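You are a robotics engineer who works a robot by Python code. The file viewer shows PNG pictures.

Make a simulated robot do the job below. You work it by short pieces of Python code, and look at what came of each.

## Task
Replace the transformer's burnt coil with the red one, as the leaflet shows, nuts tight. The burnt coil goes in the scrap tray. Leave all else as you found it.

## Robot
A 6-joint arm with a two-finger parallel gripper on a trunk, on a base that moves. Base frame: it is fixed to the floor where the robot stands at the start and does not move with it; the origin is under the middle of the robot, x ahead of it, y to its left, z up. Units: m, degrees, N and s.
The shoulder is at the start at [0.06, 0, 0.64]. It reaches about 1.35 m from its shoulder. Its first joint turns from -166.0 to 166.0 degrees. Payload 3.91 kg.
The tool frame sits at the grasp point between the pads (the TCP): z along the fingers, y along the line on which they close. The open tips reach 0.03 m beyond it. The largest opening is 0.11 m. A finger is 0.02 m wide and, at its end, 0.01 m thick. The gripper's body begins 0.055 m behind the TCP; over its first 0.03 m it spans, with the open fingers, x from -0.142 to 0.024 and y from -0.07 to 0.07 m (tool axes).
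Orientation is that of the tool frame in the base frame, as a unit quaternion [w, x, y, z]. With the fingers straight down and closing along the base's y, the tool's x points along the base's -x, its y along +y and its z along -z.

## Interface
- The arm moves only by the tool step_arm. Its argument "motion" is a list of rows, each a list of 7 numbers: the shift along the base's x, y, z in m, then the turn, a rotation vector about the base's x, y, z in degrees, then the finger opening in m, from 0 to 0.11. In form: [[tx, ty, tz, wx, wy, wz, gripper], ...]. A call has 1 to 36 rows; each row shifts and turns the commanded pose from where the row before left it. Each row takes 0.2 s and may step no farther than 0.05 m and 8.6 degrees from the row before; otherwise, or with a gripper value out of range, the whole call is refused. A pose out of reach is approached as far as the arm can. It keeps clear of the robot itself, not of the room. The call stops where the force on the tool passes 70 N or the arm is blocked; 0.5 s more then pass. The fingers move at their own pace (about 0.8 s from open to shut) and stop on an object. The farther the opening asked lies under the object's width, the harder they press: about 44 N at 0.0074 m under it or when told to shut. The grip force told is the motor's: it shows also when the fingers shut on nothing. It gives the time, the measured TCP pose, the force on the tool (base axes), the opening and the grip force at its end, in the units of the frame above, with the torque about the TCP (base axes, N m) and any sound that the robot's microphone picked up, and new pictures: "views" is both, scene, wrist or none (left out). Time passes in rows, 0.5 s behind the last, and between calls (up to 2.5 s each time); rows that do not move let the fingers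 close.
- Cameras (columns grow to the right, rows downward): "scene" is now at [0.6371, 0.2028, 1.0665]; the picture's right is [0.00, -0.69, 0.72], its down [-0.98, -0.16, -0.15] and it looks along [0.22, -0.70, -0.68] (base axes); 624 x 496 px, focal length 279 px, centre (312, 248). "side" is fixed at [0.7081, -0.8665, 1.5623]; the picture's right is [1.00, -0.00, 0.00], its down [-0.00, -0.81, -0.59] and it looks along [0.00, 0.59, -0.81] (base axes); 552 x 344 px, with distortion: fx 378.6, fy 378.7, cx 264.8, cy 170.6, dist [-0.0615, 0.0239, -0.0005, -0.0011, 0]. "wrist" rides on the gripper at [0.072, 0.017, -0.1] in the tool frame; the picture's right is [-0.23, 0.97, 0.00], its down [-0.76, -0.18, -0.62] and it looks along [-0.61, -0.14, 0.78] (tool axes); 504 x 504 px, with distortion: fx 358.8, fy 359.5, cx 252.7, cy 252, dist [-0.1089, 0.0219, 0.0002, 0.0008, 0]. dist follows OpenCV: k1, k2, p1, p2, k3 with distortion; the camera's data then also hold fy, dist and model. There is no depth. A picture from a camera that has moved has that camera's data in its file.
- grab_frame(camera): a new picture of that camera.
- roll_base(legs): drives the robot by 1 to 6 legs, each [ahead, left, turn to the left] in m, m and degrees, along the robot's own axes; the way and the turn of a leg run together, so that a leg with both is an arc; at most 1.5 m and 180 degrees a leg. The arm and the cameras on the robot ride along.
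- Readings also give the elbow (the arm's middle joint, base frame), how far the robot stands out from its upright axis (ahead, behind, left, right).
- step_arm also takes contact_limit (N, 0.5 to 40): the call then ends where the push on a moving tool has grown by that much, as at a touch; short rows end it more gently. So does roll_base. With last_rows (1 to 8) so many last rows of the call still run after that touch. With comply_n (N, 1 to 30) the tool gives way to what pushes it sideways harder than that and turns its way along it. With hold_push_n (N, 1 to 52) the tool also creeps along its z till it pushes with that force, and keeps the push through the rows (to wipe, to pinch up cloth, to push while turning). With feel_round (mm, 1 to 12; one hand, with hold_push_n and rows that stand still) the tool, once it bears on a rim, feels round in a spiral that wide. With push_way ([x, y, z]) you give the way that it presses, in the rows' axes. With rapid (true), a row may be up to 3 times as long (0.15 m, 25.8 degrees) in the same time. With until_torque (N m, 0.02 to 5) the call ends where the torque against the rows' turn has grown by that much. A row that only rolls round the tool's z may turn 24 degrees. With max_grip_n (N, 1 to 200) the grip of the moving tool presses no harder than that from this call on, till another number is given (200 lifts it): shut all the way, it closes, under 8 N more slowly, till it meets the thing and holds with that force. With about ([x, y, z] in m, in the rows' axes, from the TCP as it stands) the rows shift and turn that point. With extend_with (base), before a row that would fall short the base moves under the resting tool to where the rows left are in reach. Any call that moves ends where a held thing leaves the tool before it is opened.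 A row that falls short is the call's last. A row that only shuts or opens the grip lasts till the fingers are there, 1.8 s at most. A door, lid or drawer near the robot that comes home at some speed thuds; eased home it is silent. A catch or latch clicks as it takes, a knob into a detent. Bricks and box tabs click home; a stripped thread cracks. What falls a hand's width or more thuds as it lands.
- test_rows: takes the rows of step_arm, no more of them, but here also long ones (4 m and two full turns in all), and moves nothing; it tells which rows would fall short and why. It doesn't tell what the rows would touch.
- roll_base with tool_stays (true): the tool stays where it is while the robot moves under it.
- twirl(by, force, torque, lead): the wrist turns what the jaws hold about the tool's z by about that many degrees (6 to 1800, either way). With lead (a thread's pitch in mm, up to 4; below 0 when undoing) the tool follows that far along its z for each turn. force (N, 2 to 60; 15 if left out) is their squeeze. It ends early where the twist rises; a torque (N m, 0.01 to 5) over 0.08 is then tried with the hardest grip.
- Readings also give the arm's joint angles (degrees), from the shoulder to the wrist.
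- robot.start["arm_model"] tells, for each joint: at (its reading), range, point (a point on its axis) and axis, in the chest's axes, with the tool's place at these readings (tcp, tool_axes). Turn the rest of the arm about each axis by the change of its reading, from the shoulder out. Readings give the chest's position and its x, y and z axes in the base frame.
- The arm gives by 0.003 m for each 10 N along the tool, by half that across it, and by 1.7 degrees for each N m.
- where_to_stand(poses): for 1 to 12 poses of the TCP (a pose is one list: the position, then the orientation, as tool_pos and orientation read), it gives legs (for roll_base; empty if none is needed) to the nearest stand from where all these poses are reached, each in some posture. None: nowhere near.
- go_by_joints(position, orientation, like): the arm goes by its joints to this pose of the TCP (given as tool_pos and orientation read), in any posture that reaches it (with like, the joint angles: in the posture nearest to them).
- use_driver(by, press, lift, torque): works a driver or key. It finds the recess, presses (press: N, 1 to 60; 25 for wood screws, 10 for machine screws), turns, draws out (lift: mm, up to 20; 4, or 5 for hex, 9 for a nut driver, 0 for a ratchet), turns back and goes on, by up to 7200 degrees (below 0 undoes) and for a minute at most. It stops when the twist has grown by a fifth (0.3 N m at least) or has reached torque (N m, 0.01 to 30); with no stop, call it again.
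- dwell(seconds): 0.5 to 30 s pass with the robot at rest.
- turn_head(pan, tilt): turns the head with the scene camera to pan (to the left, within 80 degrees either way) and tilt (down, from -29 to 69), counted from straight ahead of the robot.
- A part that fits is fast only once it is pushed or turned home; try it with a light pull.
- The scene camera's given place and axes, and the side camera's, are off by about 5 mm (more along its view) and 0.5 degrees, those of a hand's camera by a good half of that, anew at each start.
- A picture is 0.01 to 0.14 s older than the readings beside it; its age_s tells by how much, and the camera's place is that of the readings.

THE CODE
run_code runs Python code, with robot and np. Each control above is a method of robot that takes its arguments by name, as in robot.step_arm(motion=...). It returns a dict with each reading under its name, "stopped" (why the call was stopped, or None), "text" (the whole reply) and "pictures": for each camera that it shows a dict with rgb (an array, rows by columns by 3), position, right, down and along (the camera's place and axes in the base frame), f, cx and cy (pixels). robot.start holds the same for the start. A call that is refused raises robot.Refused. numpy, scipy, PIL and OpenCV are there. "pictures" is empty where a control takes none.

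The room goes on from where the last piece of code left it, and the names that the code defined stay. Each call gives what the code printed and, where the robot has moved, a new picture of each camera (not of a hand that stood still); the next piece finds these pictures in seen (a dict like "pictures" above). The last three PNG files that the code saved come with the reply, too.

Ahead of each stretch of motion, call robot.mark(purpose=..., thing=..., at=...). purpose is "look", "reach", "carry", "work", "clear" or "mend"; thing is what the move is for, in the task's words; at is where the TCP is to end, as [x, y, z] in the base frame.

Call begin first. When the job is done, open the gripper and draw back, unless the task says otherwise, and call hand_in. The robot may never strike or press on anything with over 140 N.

Request:
begin()

```text
The code runs in /workdir/runs/start0.
time_s: 0.0
tool_pos: [0.5083, 0.2636, 0.9962]
orientation: [0.0, -0.001, 1.0, 0.0]
ft_force: [-0.1, -0.7, 1.0]
moment: [0.02, 0.01, 0.0]
finger_gap: 0.1099
finger_force: 0.1
joint angles: [-30.7, -7.5, 0.0, 105.5, 0.0, 81.9, 30.7]
elbow: [0.0347, -0.0145, 1.2311]
robot x, y, heading: [0.0008, -0.0036, -0.1]
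stands out: [0.652, 0.305, 0.335, 0.305]
chest position: [0.0614, 0.0016, 0.6406]
chest axes: [[1.0, 0.0, -0.0022], [0.0, 1.0, -0.0007], [0.0022, 0.0007, 1.0]]
head pan, tilt: [-46.1, -12.5]
at 0 s; pictures: scene, wrist, side
```

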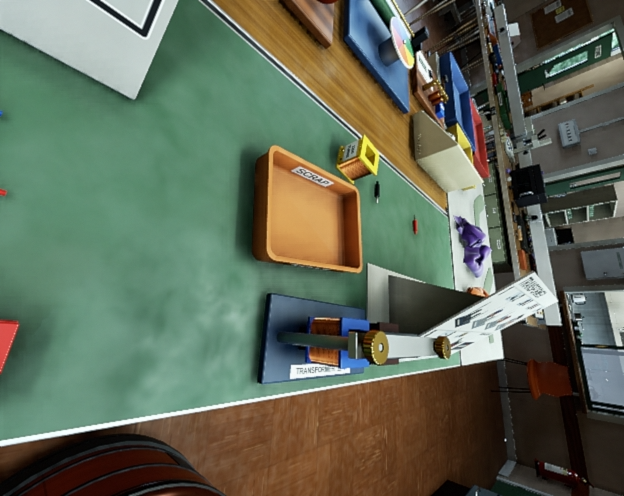

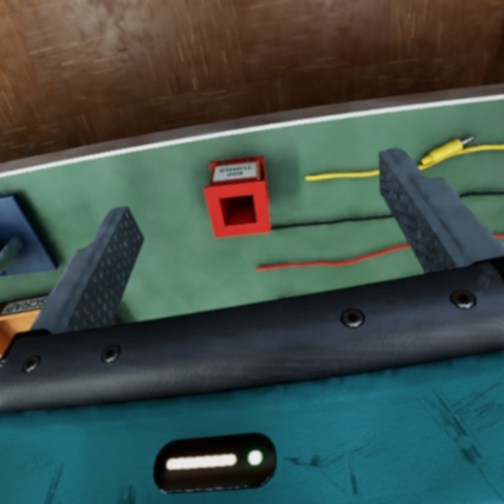

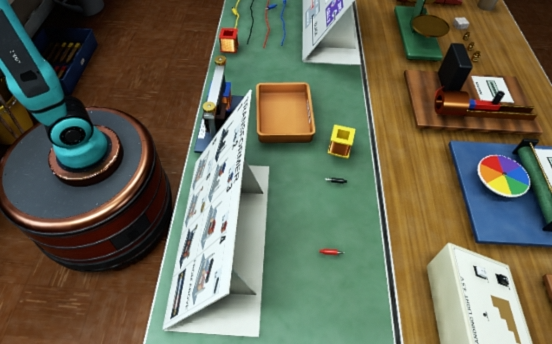

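```python
from PIL import Image
import cv2, json
s=robot.start
for k,v in s.items():
    if k!='pictures': print(k, v)
for c,p in s['pictures'].items():
    print(c,{k:v for k,v in p.items() if k!='rgb'})
def save(p,name,scale=2,box=None,rot=0):
    im=Image.fromarray(np.asarray(p['rgb']).astype(np.uint8))
    if box: im=im.crop(box)
    im=im.resize((int(im.width*scale),int(im.height*scale)),Image.LANCZOS)
    if rot: im=im.rotate(rot,expand=True)
    im.save(name)
save(s['pictures']['scene'],'a.png',2.5)
save(s['pictures']['side'],'b.png',3)
save(s['pictures']['wrist'],'c.png',2)
print([m for m in dir(robot) if not m.startswith('_')])
```

```text
stopped None
text time_s: 0.0
tool_pos: [0.5083, 0.2636, 0.9962]
orientation: [0.0, -0.001, 1.0, 0.0]
ft_force: [-0.1, -0.7, 1.0]
moment: [0.02, 0.01, 0.0]
finger_gap: 0.1099
finger_force: 0.1
joint angles: [-30.7, -7.5, 0.0, 105.5, 0.0, 81.9, 30.7]
elbow: [0.0347, -0.0145, 1.2311]
robot x, y, heading: [0.0008, -0.0036, -0.1]
stands out: [0.652, 0.305, 0.335, 0.305]
chest position: [0.0614, 0.0016, 0.6406]
chest axes: [[1.0, 0.0, -0.0022], [0.0, 1.0, -0.0007], [0.0022, 0.0007, 1.0]]
head pan, tilt: [-46.1, -12.5]
time_s 0.0
tool_pos [0.5083, 0.2636, 0.9962]
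orientation [0.0, -0.001, 1.0, 0.0]
ft_force [-0.1, -0.7, 1.0]
moment [0.02, 0.01, 0.0]
finger_gap 0.1099
finger_force 0.1
joint angles [-30.7, -7.5, 0.0, 105.5, 0.0, 81.9, 30.7]
elbow [0.0347, -0.0145, 1.2311]
robot x, y, heading [0.0008, -0.0036, -0.1]
stands out [0.652, 0.305, 0.335, 0.305]
chest position [0.0614, 0.0016, 0.6406]
chest axes [[1.0, 0.0, -0.0022], [0.0, 1.0, -0.0007], [0.0022, 0.0007, 1.0]]
head pan, tilt [-46.1, -12.5]
arm_model {'at': [-30.67, -7.45, 0.0, 105.5, -0.04, 81.88, 30.68], 'range': [[-164.0, 164.0], [-84.0, 118.0], [0.0, 0.0], [2.0, 147.0], [-164.0, 164.0], [-115.0, 115.0], [-172.0, 172.0]], 'point': [[-0.0011, -0.0004, -0.1493], [-0.0014, -0.0005, 0.0007], [-0.0216, -0.0124, 0.1769], [-0.0294, -0.0167, 0.5944], [0.1252, 0.075, 0.616], [0.4422, 0.263, 0.5648], [0.4425, 0.263, 0.4948]], 'axis': [[0.0022, 0.0007, -1.0], [-0.5102, 0.8601, -0.0005], [0.0, 0.0, 0.0], [-0.5102, 0.8601, -0.0005], [0.8519, 0.5052, -0.1378], [-0.5103, 0.86, -0.0012], [0.0036, 0.0007, -1.0]], 'slides': [False, False, False, False, False, False, False], 'tcp': [0.443, 0.2631, 0.3598], 'tool_axes': [[-1.0, 0.0, -0.0036], [0.0, 1.0, 0.0007], [0.0036, 0.0007, -1.0]]}
scene {'position': array([0.6371, 0.2028, 1.0665]), 'right': array([ 6.00e-04, -6.93e-01,  7.21e-01]), 'down': array([-0.9763, -0.1564, -0.1496]), 'along': array([ 0.2164, -0.7038, -0.6766]), 'f': 278.7, 'cx': 312.0, 'cy': 248.0, 'age_s': 0.046}
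wrist {'position': array([0.4353, 0.2812, 1.0968]), 'right': array([ 0.2276,  0.9737, -0.0029]), 'down': array([ 0.7624, -0.1763,  0.6226]), 'along': array([ 0.6058, -0.1439, -0.7825]), 'f': 358.8, 'cx': 252.7, 'cy': 252.0, 'fy': 359.5, 'dist': array([-0.1089,  0.0219,  0.0002,  0.0008,  0.    ]), 'model': 'radial', 'age_s': 0.032}
side {'position': array([ 0.7081, -0.8665,  1.5623]), 'right': array([ 1.    , -0.0028,  0.    ]), 'down': array([-0.0023, -0.8075, -0.5899]), 'along': array([ 0.0017,  0.5899, -0.8075]), 'f': 378.6, 'cx': 264.8, 'cy': 170.6, 'fy': 378.7, 'dist': array([-0.0615,  0.0239, -0.0005, -0.0011,  0.    ]), 'model': 'radial', 'age_s': 0.1}
['Refused', 'start']
at 0 s; pictures: a.png, b.png, c.png
```

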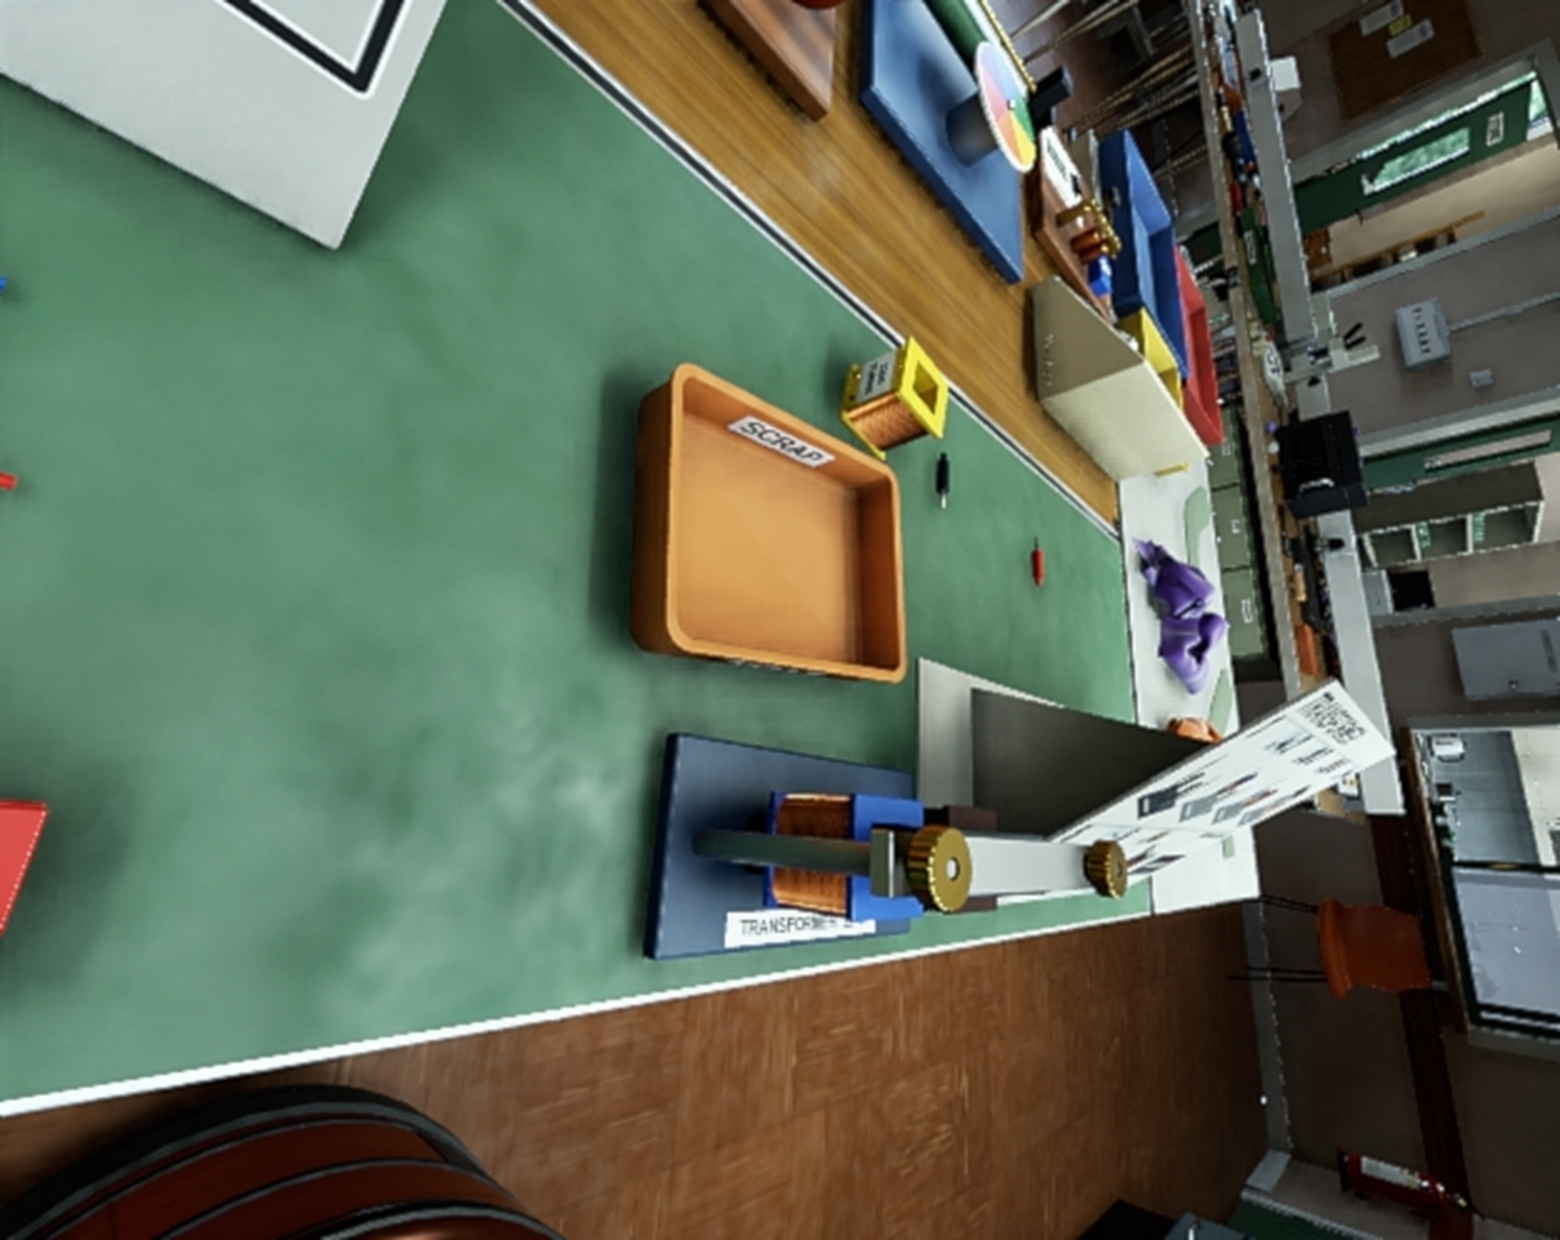

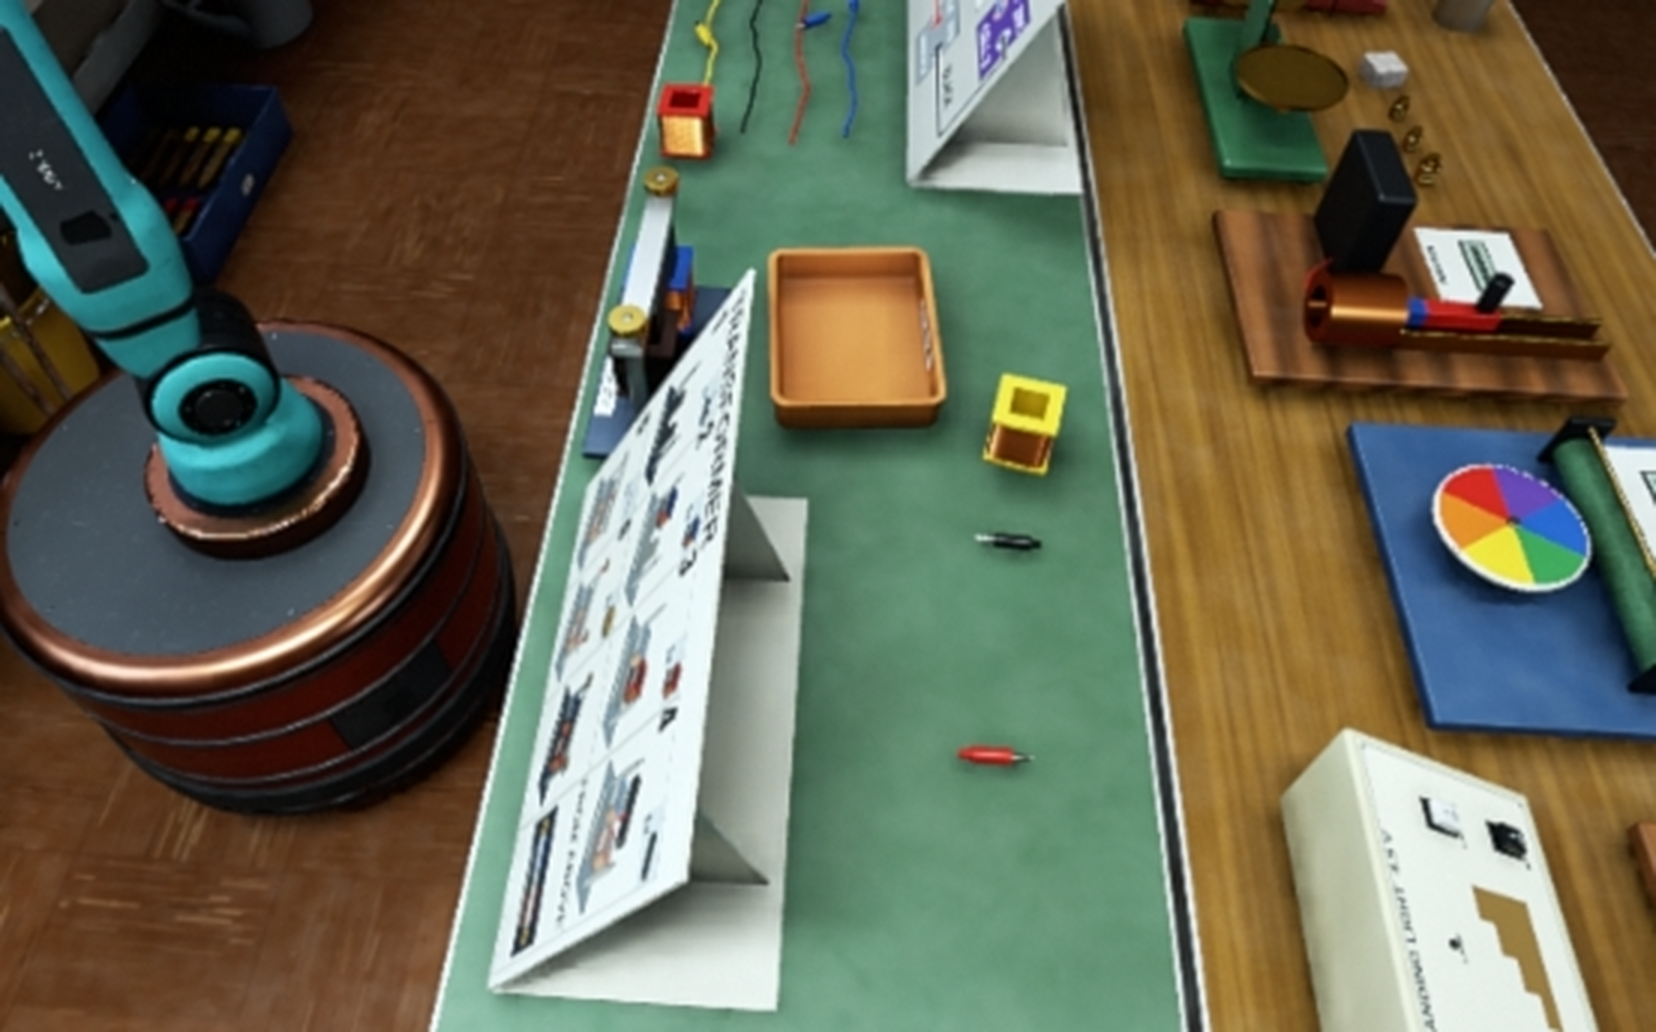

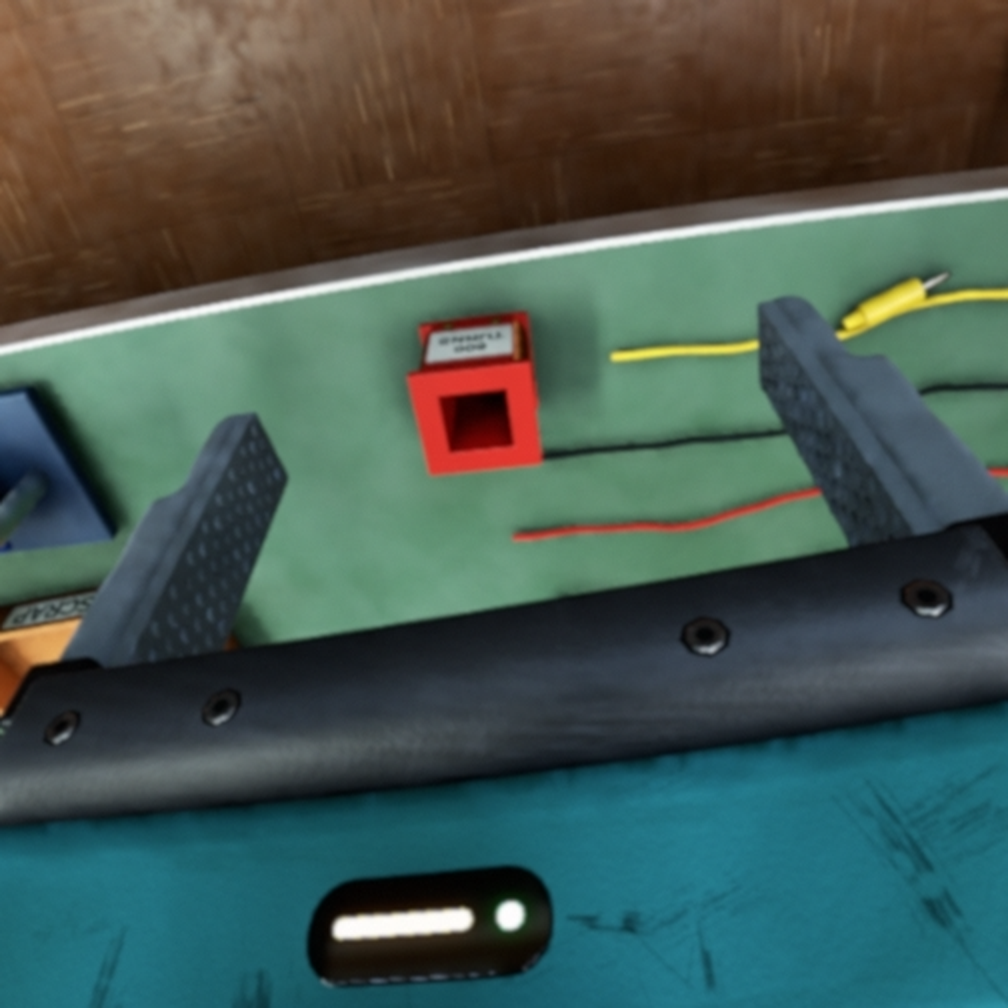

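```python
from scipy.spatial.transform import Rotation as Rot
def K_of(p):
    return np.array([[p['f'],0,p['cx']],[0,p.get('fy',p['f']),p['cy']],[0,0,1.]]), np.array(p.get('dist',np.zeros(5)),float)
def R_of(p):
    R=np.array([p['right'],p['down'],p['along']],float).T
    u,_,vt=np.linalg.svd(R); return u@vt
def ray(p,uv):
    K,d=K_of(p)
    n=cv2.undistortPointsIter(np.array([[uv]],float),K,d,None,None,(3,50,1e-9))[0,0]
    v=R_of(p)@np.array([n[0],n[1],1.]); return np.array(p['position'],float), v/np.linalg.norm(v)
def proj(p,X):
    K,d=K_of(p); X=np.atleast_2d(np.array(X,float))
    Xc=(X-np.array(p['position']))@R_of(p)
    return cv2.projectPoints(Xc,np.zeros(3),np.zeros(3),K,d)[0][:,0]
def onz(p,uv,z):
    o,v=ray(p,uv); return o+v*(z-o[2])/v[2]
def tri(*obs):
    A=np.zeros((3,3));b=np.zeros(3)
    rs=[ray(p,uv) for p,uv in obs]
    for o,v in rs:
        M=np.eye(3)-np.outer(v,v);A+=M;b+=M@o
    X=np.linalg.solve(A,b)
    return X,[round(float(np.linalg.norm(np.cross(X-o,v))),4) for o,v in rs]
np.set_printoptions(precision=4,suppress=True)
r=robot.grab_frame(camera='side'); print(r.keys(), r.get('text'))
def avg(cam,n=6):
    ps=[robot.grab_frame(camera=cam)['pictures'][cam] for i in range(n)]
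    p=dict(ps[-1]); p['rgb']=np.mean([q['rgb'] for q in ps],0); return p
S0=avg('side',4); C0=avg('scene',3); W0=avg('wrist',3)
src=np.float32([[753,268],[690,882],[490,990],[586,485]])/3-0.33
dst=np.float32([[0,0],[1400,0],[1400,900],[0,900]])
H=cv2.getPerspectiveTransform(src,dst)
Image.fromarray(cv2.warpPerspective(S0['rgb'].astype(np.uint8),H,(1400,900),flags=cv2.INTER_CUBIC)).save('a.png')
save(S0,'b.png',8,(180,15,330,165))
save(C0,'c.png',6,(245,270,475,400))
print('nutL',tri((S0,(220,59.5)),(C0,(380.5,347.5))))
print('nutR',tri((S0,(208.7,105.5)),(C0,(446.5,347.5))))
print('red',tri((S0,(228.5,32.5)),(W0,(238,210))))
print('yellow',tri((S0,(343,134)),(C0,(370,155))))
print('leaf tl',tri((S0,(251,89)),(C0,(557,301))))
```

```text
dict_keys(['stopped', 'text', 'taken', 'pictures']) taken
nutL (array([ 0.5972, -0.0359,  0.9258]), [0.0061, 0.0061])
nutR (array([ 0.5817, -0.2086,  0.9241]), [0.0059, 0.0059])
red (array([0.5921, 0.2305, 0.8318]), [0.0003, 0.0003])
yellow (array([ 0.9154, -0.2066,  0.8211]), [0.0006, 0.0006])
leaf tl (array([ 0.665 , -0.2799,  1.0405]), [0.0167, 0.0167])
at 0 s; pictures: a.png, b.png, c.png
```

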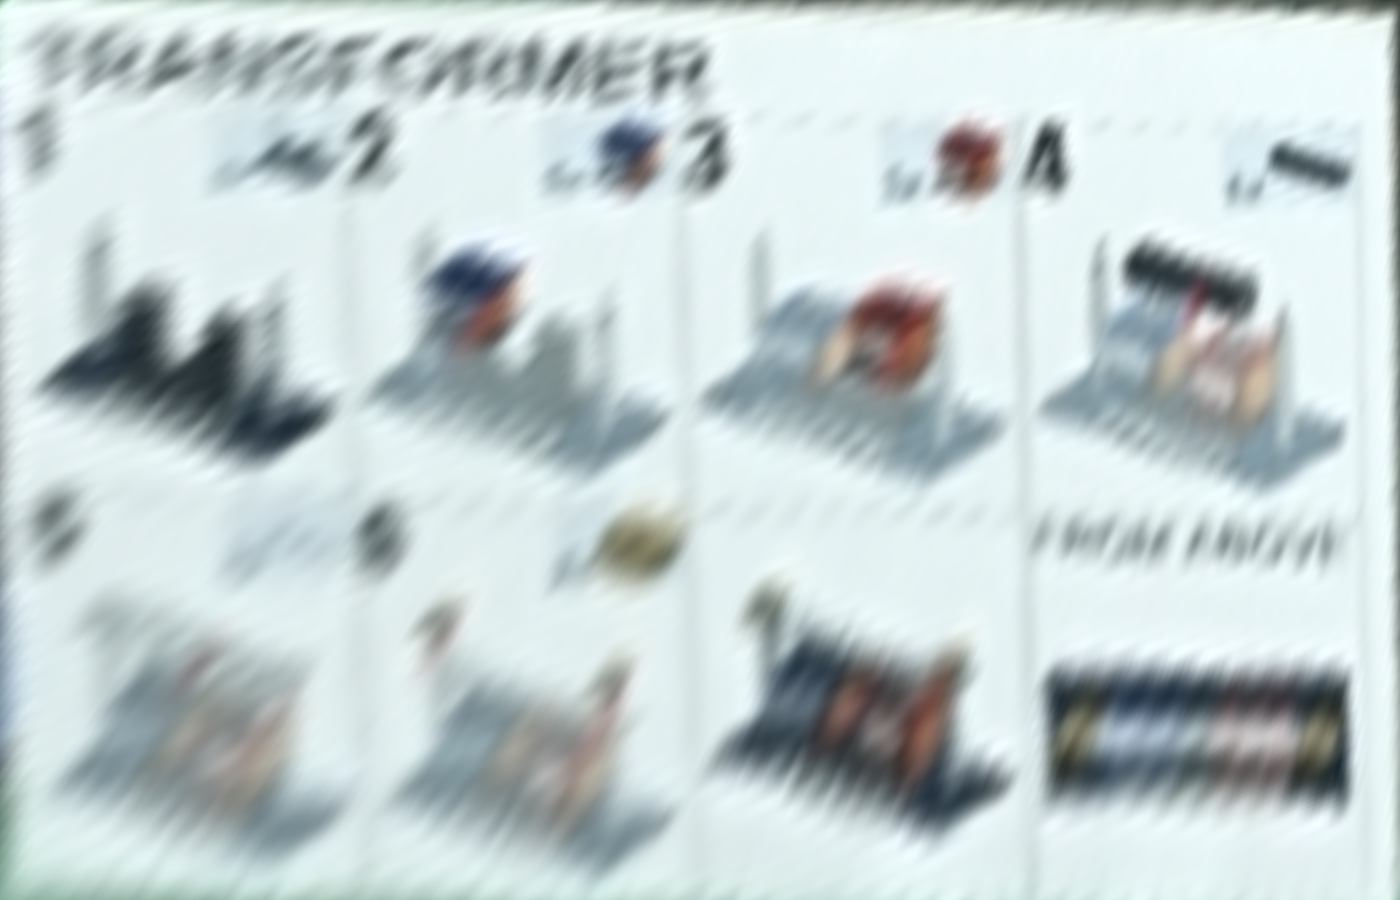

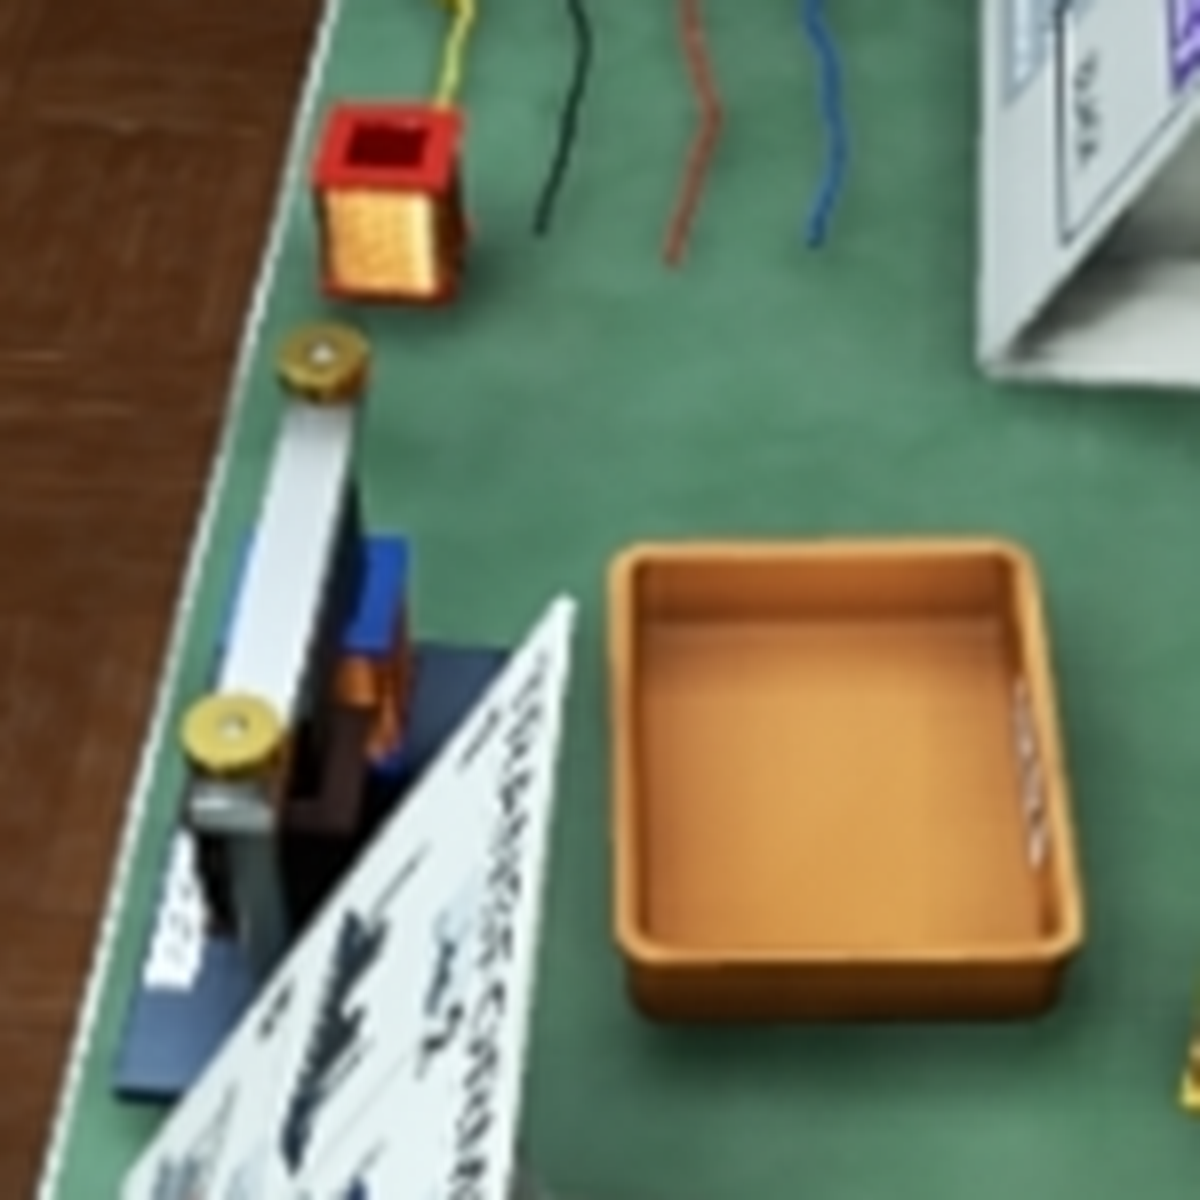

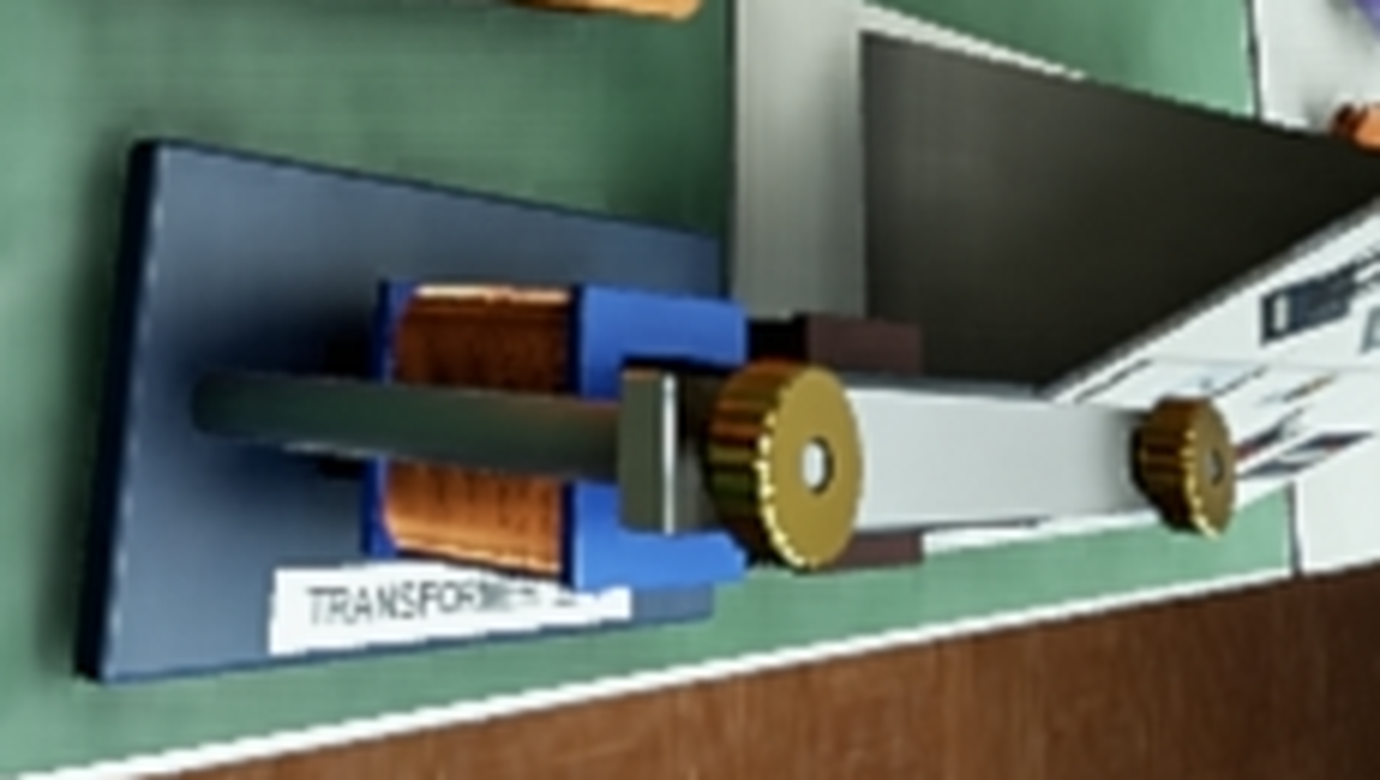

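```python
print('leaf tl',tri((S0,(250.5,89)),(C0,(533,272))))
print('leaf tr',tri((S0,(229.7,293.7)),(C0,(557,301))))
print('leaf foot back-left',tri((S0,(268.7,166)),(C0,(367,263))))
print('other leaflet foot',tri((S0,(302,61.5)),(C0,(135,99))))
print('base plate far-left',tri((W0,(55,269)),(C0,(271,293))))
print('base plate near-left',tri((W0,(12,195)),(C0,(262,383))))
print('red wire end',tri((W0,(257,268)),(C0,(6,193)),(S0,(263.5,47.5))))
print('red wire end',tri((W0,(257,268)),(S0,(263.5,47.5))))
print('blue wire end',tri((C0,(3,113)),(S0,(281.5,45))))
for z in (0.76,0.77):
    print(z,'leaf bl',onz(S0,(195,161),z),'br',onz(S0,(163,330),z),'plate nr',onz(S0,(194,152),z))
    print(' edge',onz(S0,(221,15),z),onz(S0,(145,340),z),onz(C0,(0,443),z),onz(C0,(460,365),z),onz(W0,(0,175),z),onz(W0,(500,96),z))
    print(' tray',[onz(S0,uv,z+0.04) for uv in [(256,82.5),(309,82),(315.5,135),(256.5,135)]])
```

```text
leaf tl (array([ 0.6827, -0.2602,  1.0233]), [0.0029, 0.0029])
leaf tr (array([ 0.6579, -0.6896,  1.0191]), [0.0001, 0.0001])
leaf foot back-left (array([ 0.724 , -0.2685,  0.7653]), [0.004, 0.004])
other leaflet foot (array([0.8359, 0.1526, 0.7769]), [0.0033, 0.0033])
base plate far-left (array([ 0.6587, -0.0273,  0.7702]), [0.0001, 0.0001])
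base plate near-left (array([ 0.5515, -0.0154,  0.7722]), [0.0011, 0.0011])
red wire end (array([0.7112, 0.2212, 0.7786]), [0.0039, 0.0074, 0.0043])
red wire end (array([0.7067, 0.2222, 0.7784]), [0.0003, 0.0003])
blue wire end (array([0.771 , 0.2297, 0.7856]), [0.0036, 0.0036])
0.76 leaf bl [ 0.5229 -0.2481  0.76  ] br [ 0.5023 -0.6803  0.76  ] plate nr [ 0.5169 -0.2171  0.76  ]
 edge [0.5455 0.4526 0.76  ] [ 0.4689 -0.6999  0.76  ] [0.5469 0.1956 0.76  ] [ 0.4711 -0.775   0.76  ] [ 0.5307 -0.0233  0.76  ] [0.5664 0.4876 0.76  ]
 tray [array([0.6842, 0.0193, 0.8   ]), array([0.8443, 0.0215, 0.8   ]), array([ 0.8461, -0.1918,  0.8   ]), array([ 0.6878, -0.1915,  0.8   ])]
0.77 leaf bl [ 0.5253 -0.2558  0.77  ] br [ 0.5049 -0.6826  0.77  ] plate nr [ 0.5193 -0.2252  0.77  ]
 edge [0.5476 0.4362 0.77  ] [ 0.4719 -0.702   0.77  ] [0.5499 0.1958 0.77  ] [ 0.4765 -0.7431  0.77  ] [ 0.5279 -0.0142  0.77  ] [0.5625 0.4815 0.77  ]
 tray [array([0.6845, 0.0077, 0.81  ]), array([0.8425, 0.0099, 0.81  ]), array([ 0.8442, -0.2006,  0.81  ]), array([ 0.6881, -0.2004,  0.81  ])]
at 0 s; pictures: none, as the robot has not moved
```

```python
R0=np.diag([-1.,1,-1])
def Rpsi(psi): return Rot.from_euler('z',psi,degrees=True).as_matrix()@R0
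def Rq(q): return Rot.from_quat([q[1],q[2],q[3],q[0]]).as_matrix()
def psi_of(R): return np.degrees(np.arctan2(-R[1,0],-R[0,0]))
class St: pass
st=St()
def upd(r,show=True):
    st.r=r; st.p=np.array(r['tool_pos'],float); st.R=Rq(r['orientation'])
    if show:
        print('t',r['time_s'],'pos',st.p,'psi %.2f'%psi_of(st.R),'z',st.R[:,2],'F',r['ft_force'],'M',r['moment'],'gap',r['finger_gap'],'gf',r['finger_force'],'stopped',r['stopped'])
        std={'stopped','text','time_s','tool_pos','orientation','ft_force','moment','finger_gap','finger_force','joint angles','elbow','robot x, y, heading','stands out','chest position','chest axes','head pan, tilt','pictures','arm_model'}
        ex={k:v for k,v in r.items() if k not in std}
        if ex: print('   ',ex)
    return r
upd(robot.start); st.g=0.11
def plan(pts,psi=None,g=None,v=0.18,w=38.,blend=0.03,rot_span=(0,1),g_span=(0,1),p0=None,Rs=None,Rt=None,nmin=2):
    """rounded polyline through pts with an eased speed profile"""
    p0=st.p if p0 is None else p0; Rs=st.R if Rs is None else Rs
    P=[np.array(p0,float)]+[np.array(q,float) for q in pts]
    D=[P[0]]
    for i in range(1,len(P)-1):
        a,b,c=P[i-1],P[i],P[i+1]
        bl=blend[i-1] if hasattr(blend,'__len__') else blend
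        la,lc=np.linalg.norm(a-b),np.linalg.norm(c-b)
        ra=min(bl,la*(0.999 if i==1 else 0.5)); rc=min(bl,lc*(0.999 if i==len(P)-2 else 0.5))
        s,e=b+(a-b)/la*ra,b+(c-b)/lc*rc
        for t in np.linspace(0,1,15): D.append((1-t)**2*s+2*t*(1-t)*b+t*t*e)
    D.append(P[-1]); D=np.array(D)
    L=np.r_[0,np.cumsum(np.linalg.norm(np.diff(D,axis=0),axis=1))]
    if Rt is None: Rt=Rs if psi is None else Rpsi(psi)
    rv=Rot.from_matrix(Rt@Rs.T).as_rotvec(degrees=True)
    g1=st.g if g is None else g
    for n in range(nmin,80):
        k=np.arange(n)+0.5; ramp=min(2.5,n/2)
        sp=np.minimum(1,np.minimum(k,n-k)/ramp); f=np.r_[0,np.cumsum(sp)]/sp.sum()
        X=np.array([np.interp(f*L[-1],L,D[:,j]) for j in range(3)]).T
        fr=np.clip((f-rot_span[0])/(rot_span[1]-rot_span[0]),0,1)
        fg=np.clip((f-g_span[0])/(g_span[1]-g_span[0]),0,1)
        if np.max(np.diff(f))*L[-1]<=min(v*0.2,0.0495) and np.max(np.diff(fr))*np.linalg.norm(rv)<=min(w*0.2,8.5): break
    return [[*map(float,X[i+1]-X[i]),*map(float,rv*(fr[i+1]-fr[i])),float(st.g+(g1-st.g)*fg[i+1])] for i in range(n)]
def run(rows,**kw):
    while rows:
        r=robot.step_arm(motion=rows[:36],**kw); st.g=rows[:36][-1][6]; upd(r); rows=rows[36:]
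        if r['stopped']: break
    return r
def go(pts,psi=None,g=None,kw={},**k): return run(plan(pts,psi,g,**k),**kw)
V={'0':dict(scene=C0,wrist=W0,side=S0,p=st.p.copy(),R=st.R.copy(),head=robot.start['head pan, tilt'])}
def snap(name,n=3):
    V[name]=dict(scene=avg('scene',n),wrist=avg('wrist',n),side=avg('side',n),p=st.p.copy(),R=st.R.copy(),head=st.r['head pan, tilt'],gap=st.r['finger_gap'])
    return V[name]
rows=plan([[0.48,-0.07,1.02]],psi=-40)
print(len(rows), robot.test_rows(motion=rows)['text'])
robot.mark(purpose='reach',thing='left nut',at=[0.597,-0.036,0.935])
run(rows)
v=snap('1')
for c in ('scene','wrist'): print(c,{k:x for k,x in v[c].items() if k!='rgb'})
save(v['scene'],'a.png',2.5); save(v['wrist'],'b.png',3); save(v['side'],'c.png',3)
```

```text
t 0.0 pos [0.5083 0.2636 0.9962] psi 0.11 z [ 0.  0. -1.] F [-0.1, -0.7, 1.0] M [0.02, 0.01, 0.0] gap 0.1099 gf 0.1 stopped None
12 every row is in reach
t 3.9 pos [ 0.4789 -0.0718  1.0209] psi -40.13 z [ 0.  0. -1.] F [-0.1, 0.5, 0.9] M [0.0, -0.02, 0.0] gap 0.1099 gf 0.1 stopped None
    {"joints allow a turn about the tool's z of": [140.0, -200.0]}
scene {'position': array([ 0.5381, -0.2009,  1.091 ]), 'right': array([-0.4469, -0.5311,  0.7198]), 'down': array([-0.8475,  0.5089, -0.1507]), 'along': array([-0.2863, -0.6774, -0.6776]), 'f': 278.7, 'cx': 312.0, 'cy': 248.0, 'age_s': 0.032}
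wrist {'position': array([ 0.4343, -0.0115,  1.1208]), 'right': array([0.8013, 0.5982, 0.0009]), 'down': array([ 0.4677, -0.6274,  0.6227]), 'along': array([ 0.3731, -0.4986, -0.7825]), 'f': 358.8, 'cx': 252.7, 'cy': 252.0, 'fy': 359.5, 'dist': array([-0.1089,  0.0219,  0.0002,  0.0008,  0.    ]), 'model': 'radial', 'age_s': 0.051}
at 4 s; pictures: scene, wrist, side, a.png, b.png, c.png
```

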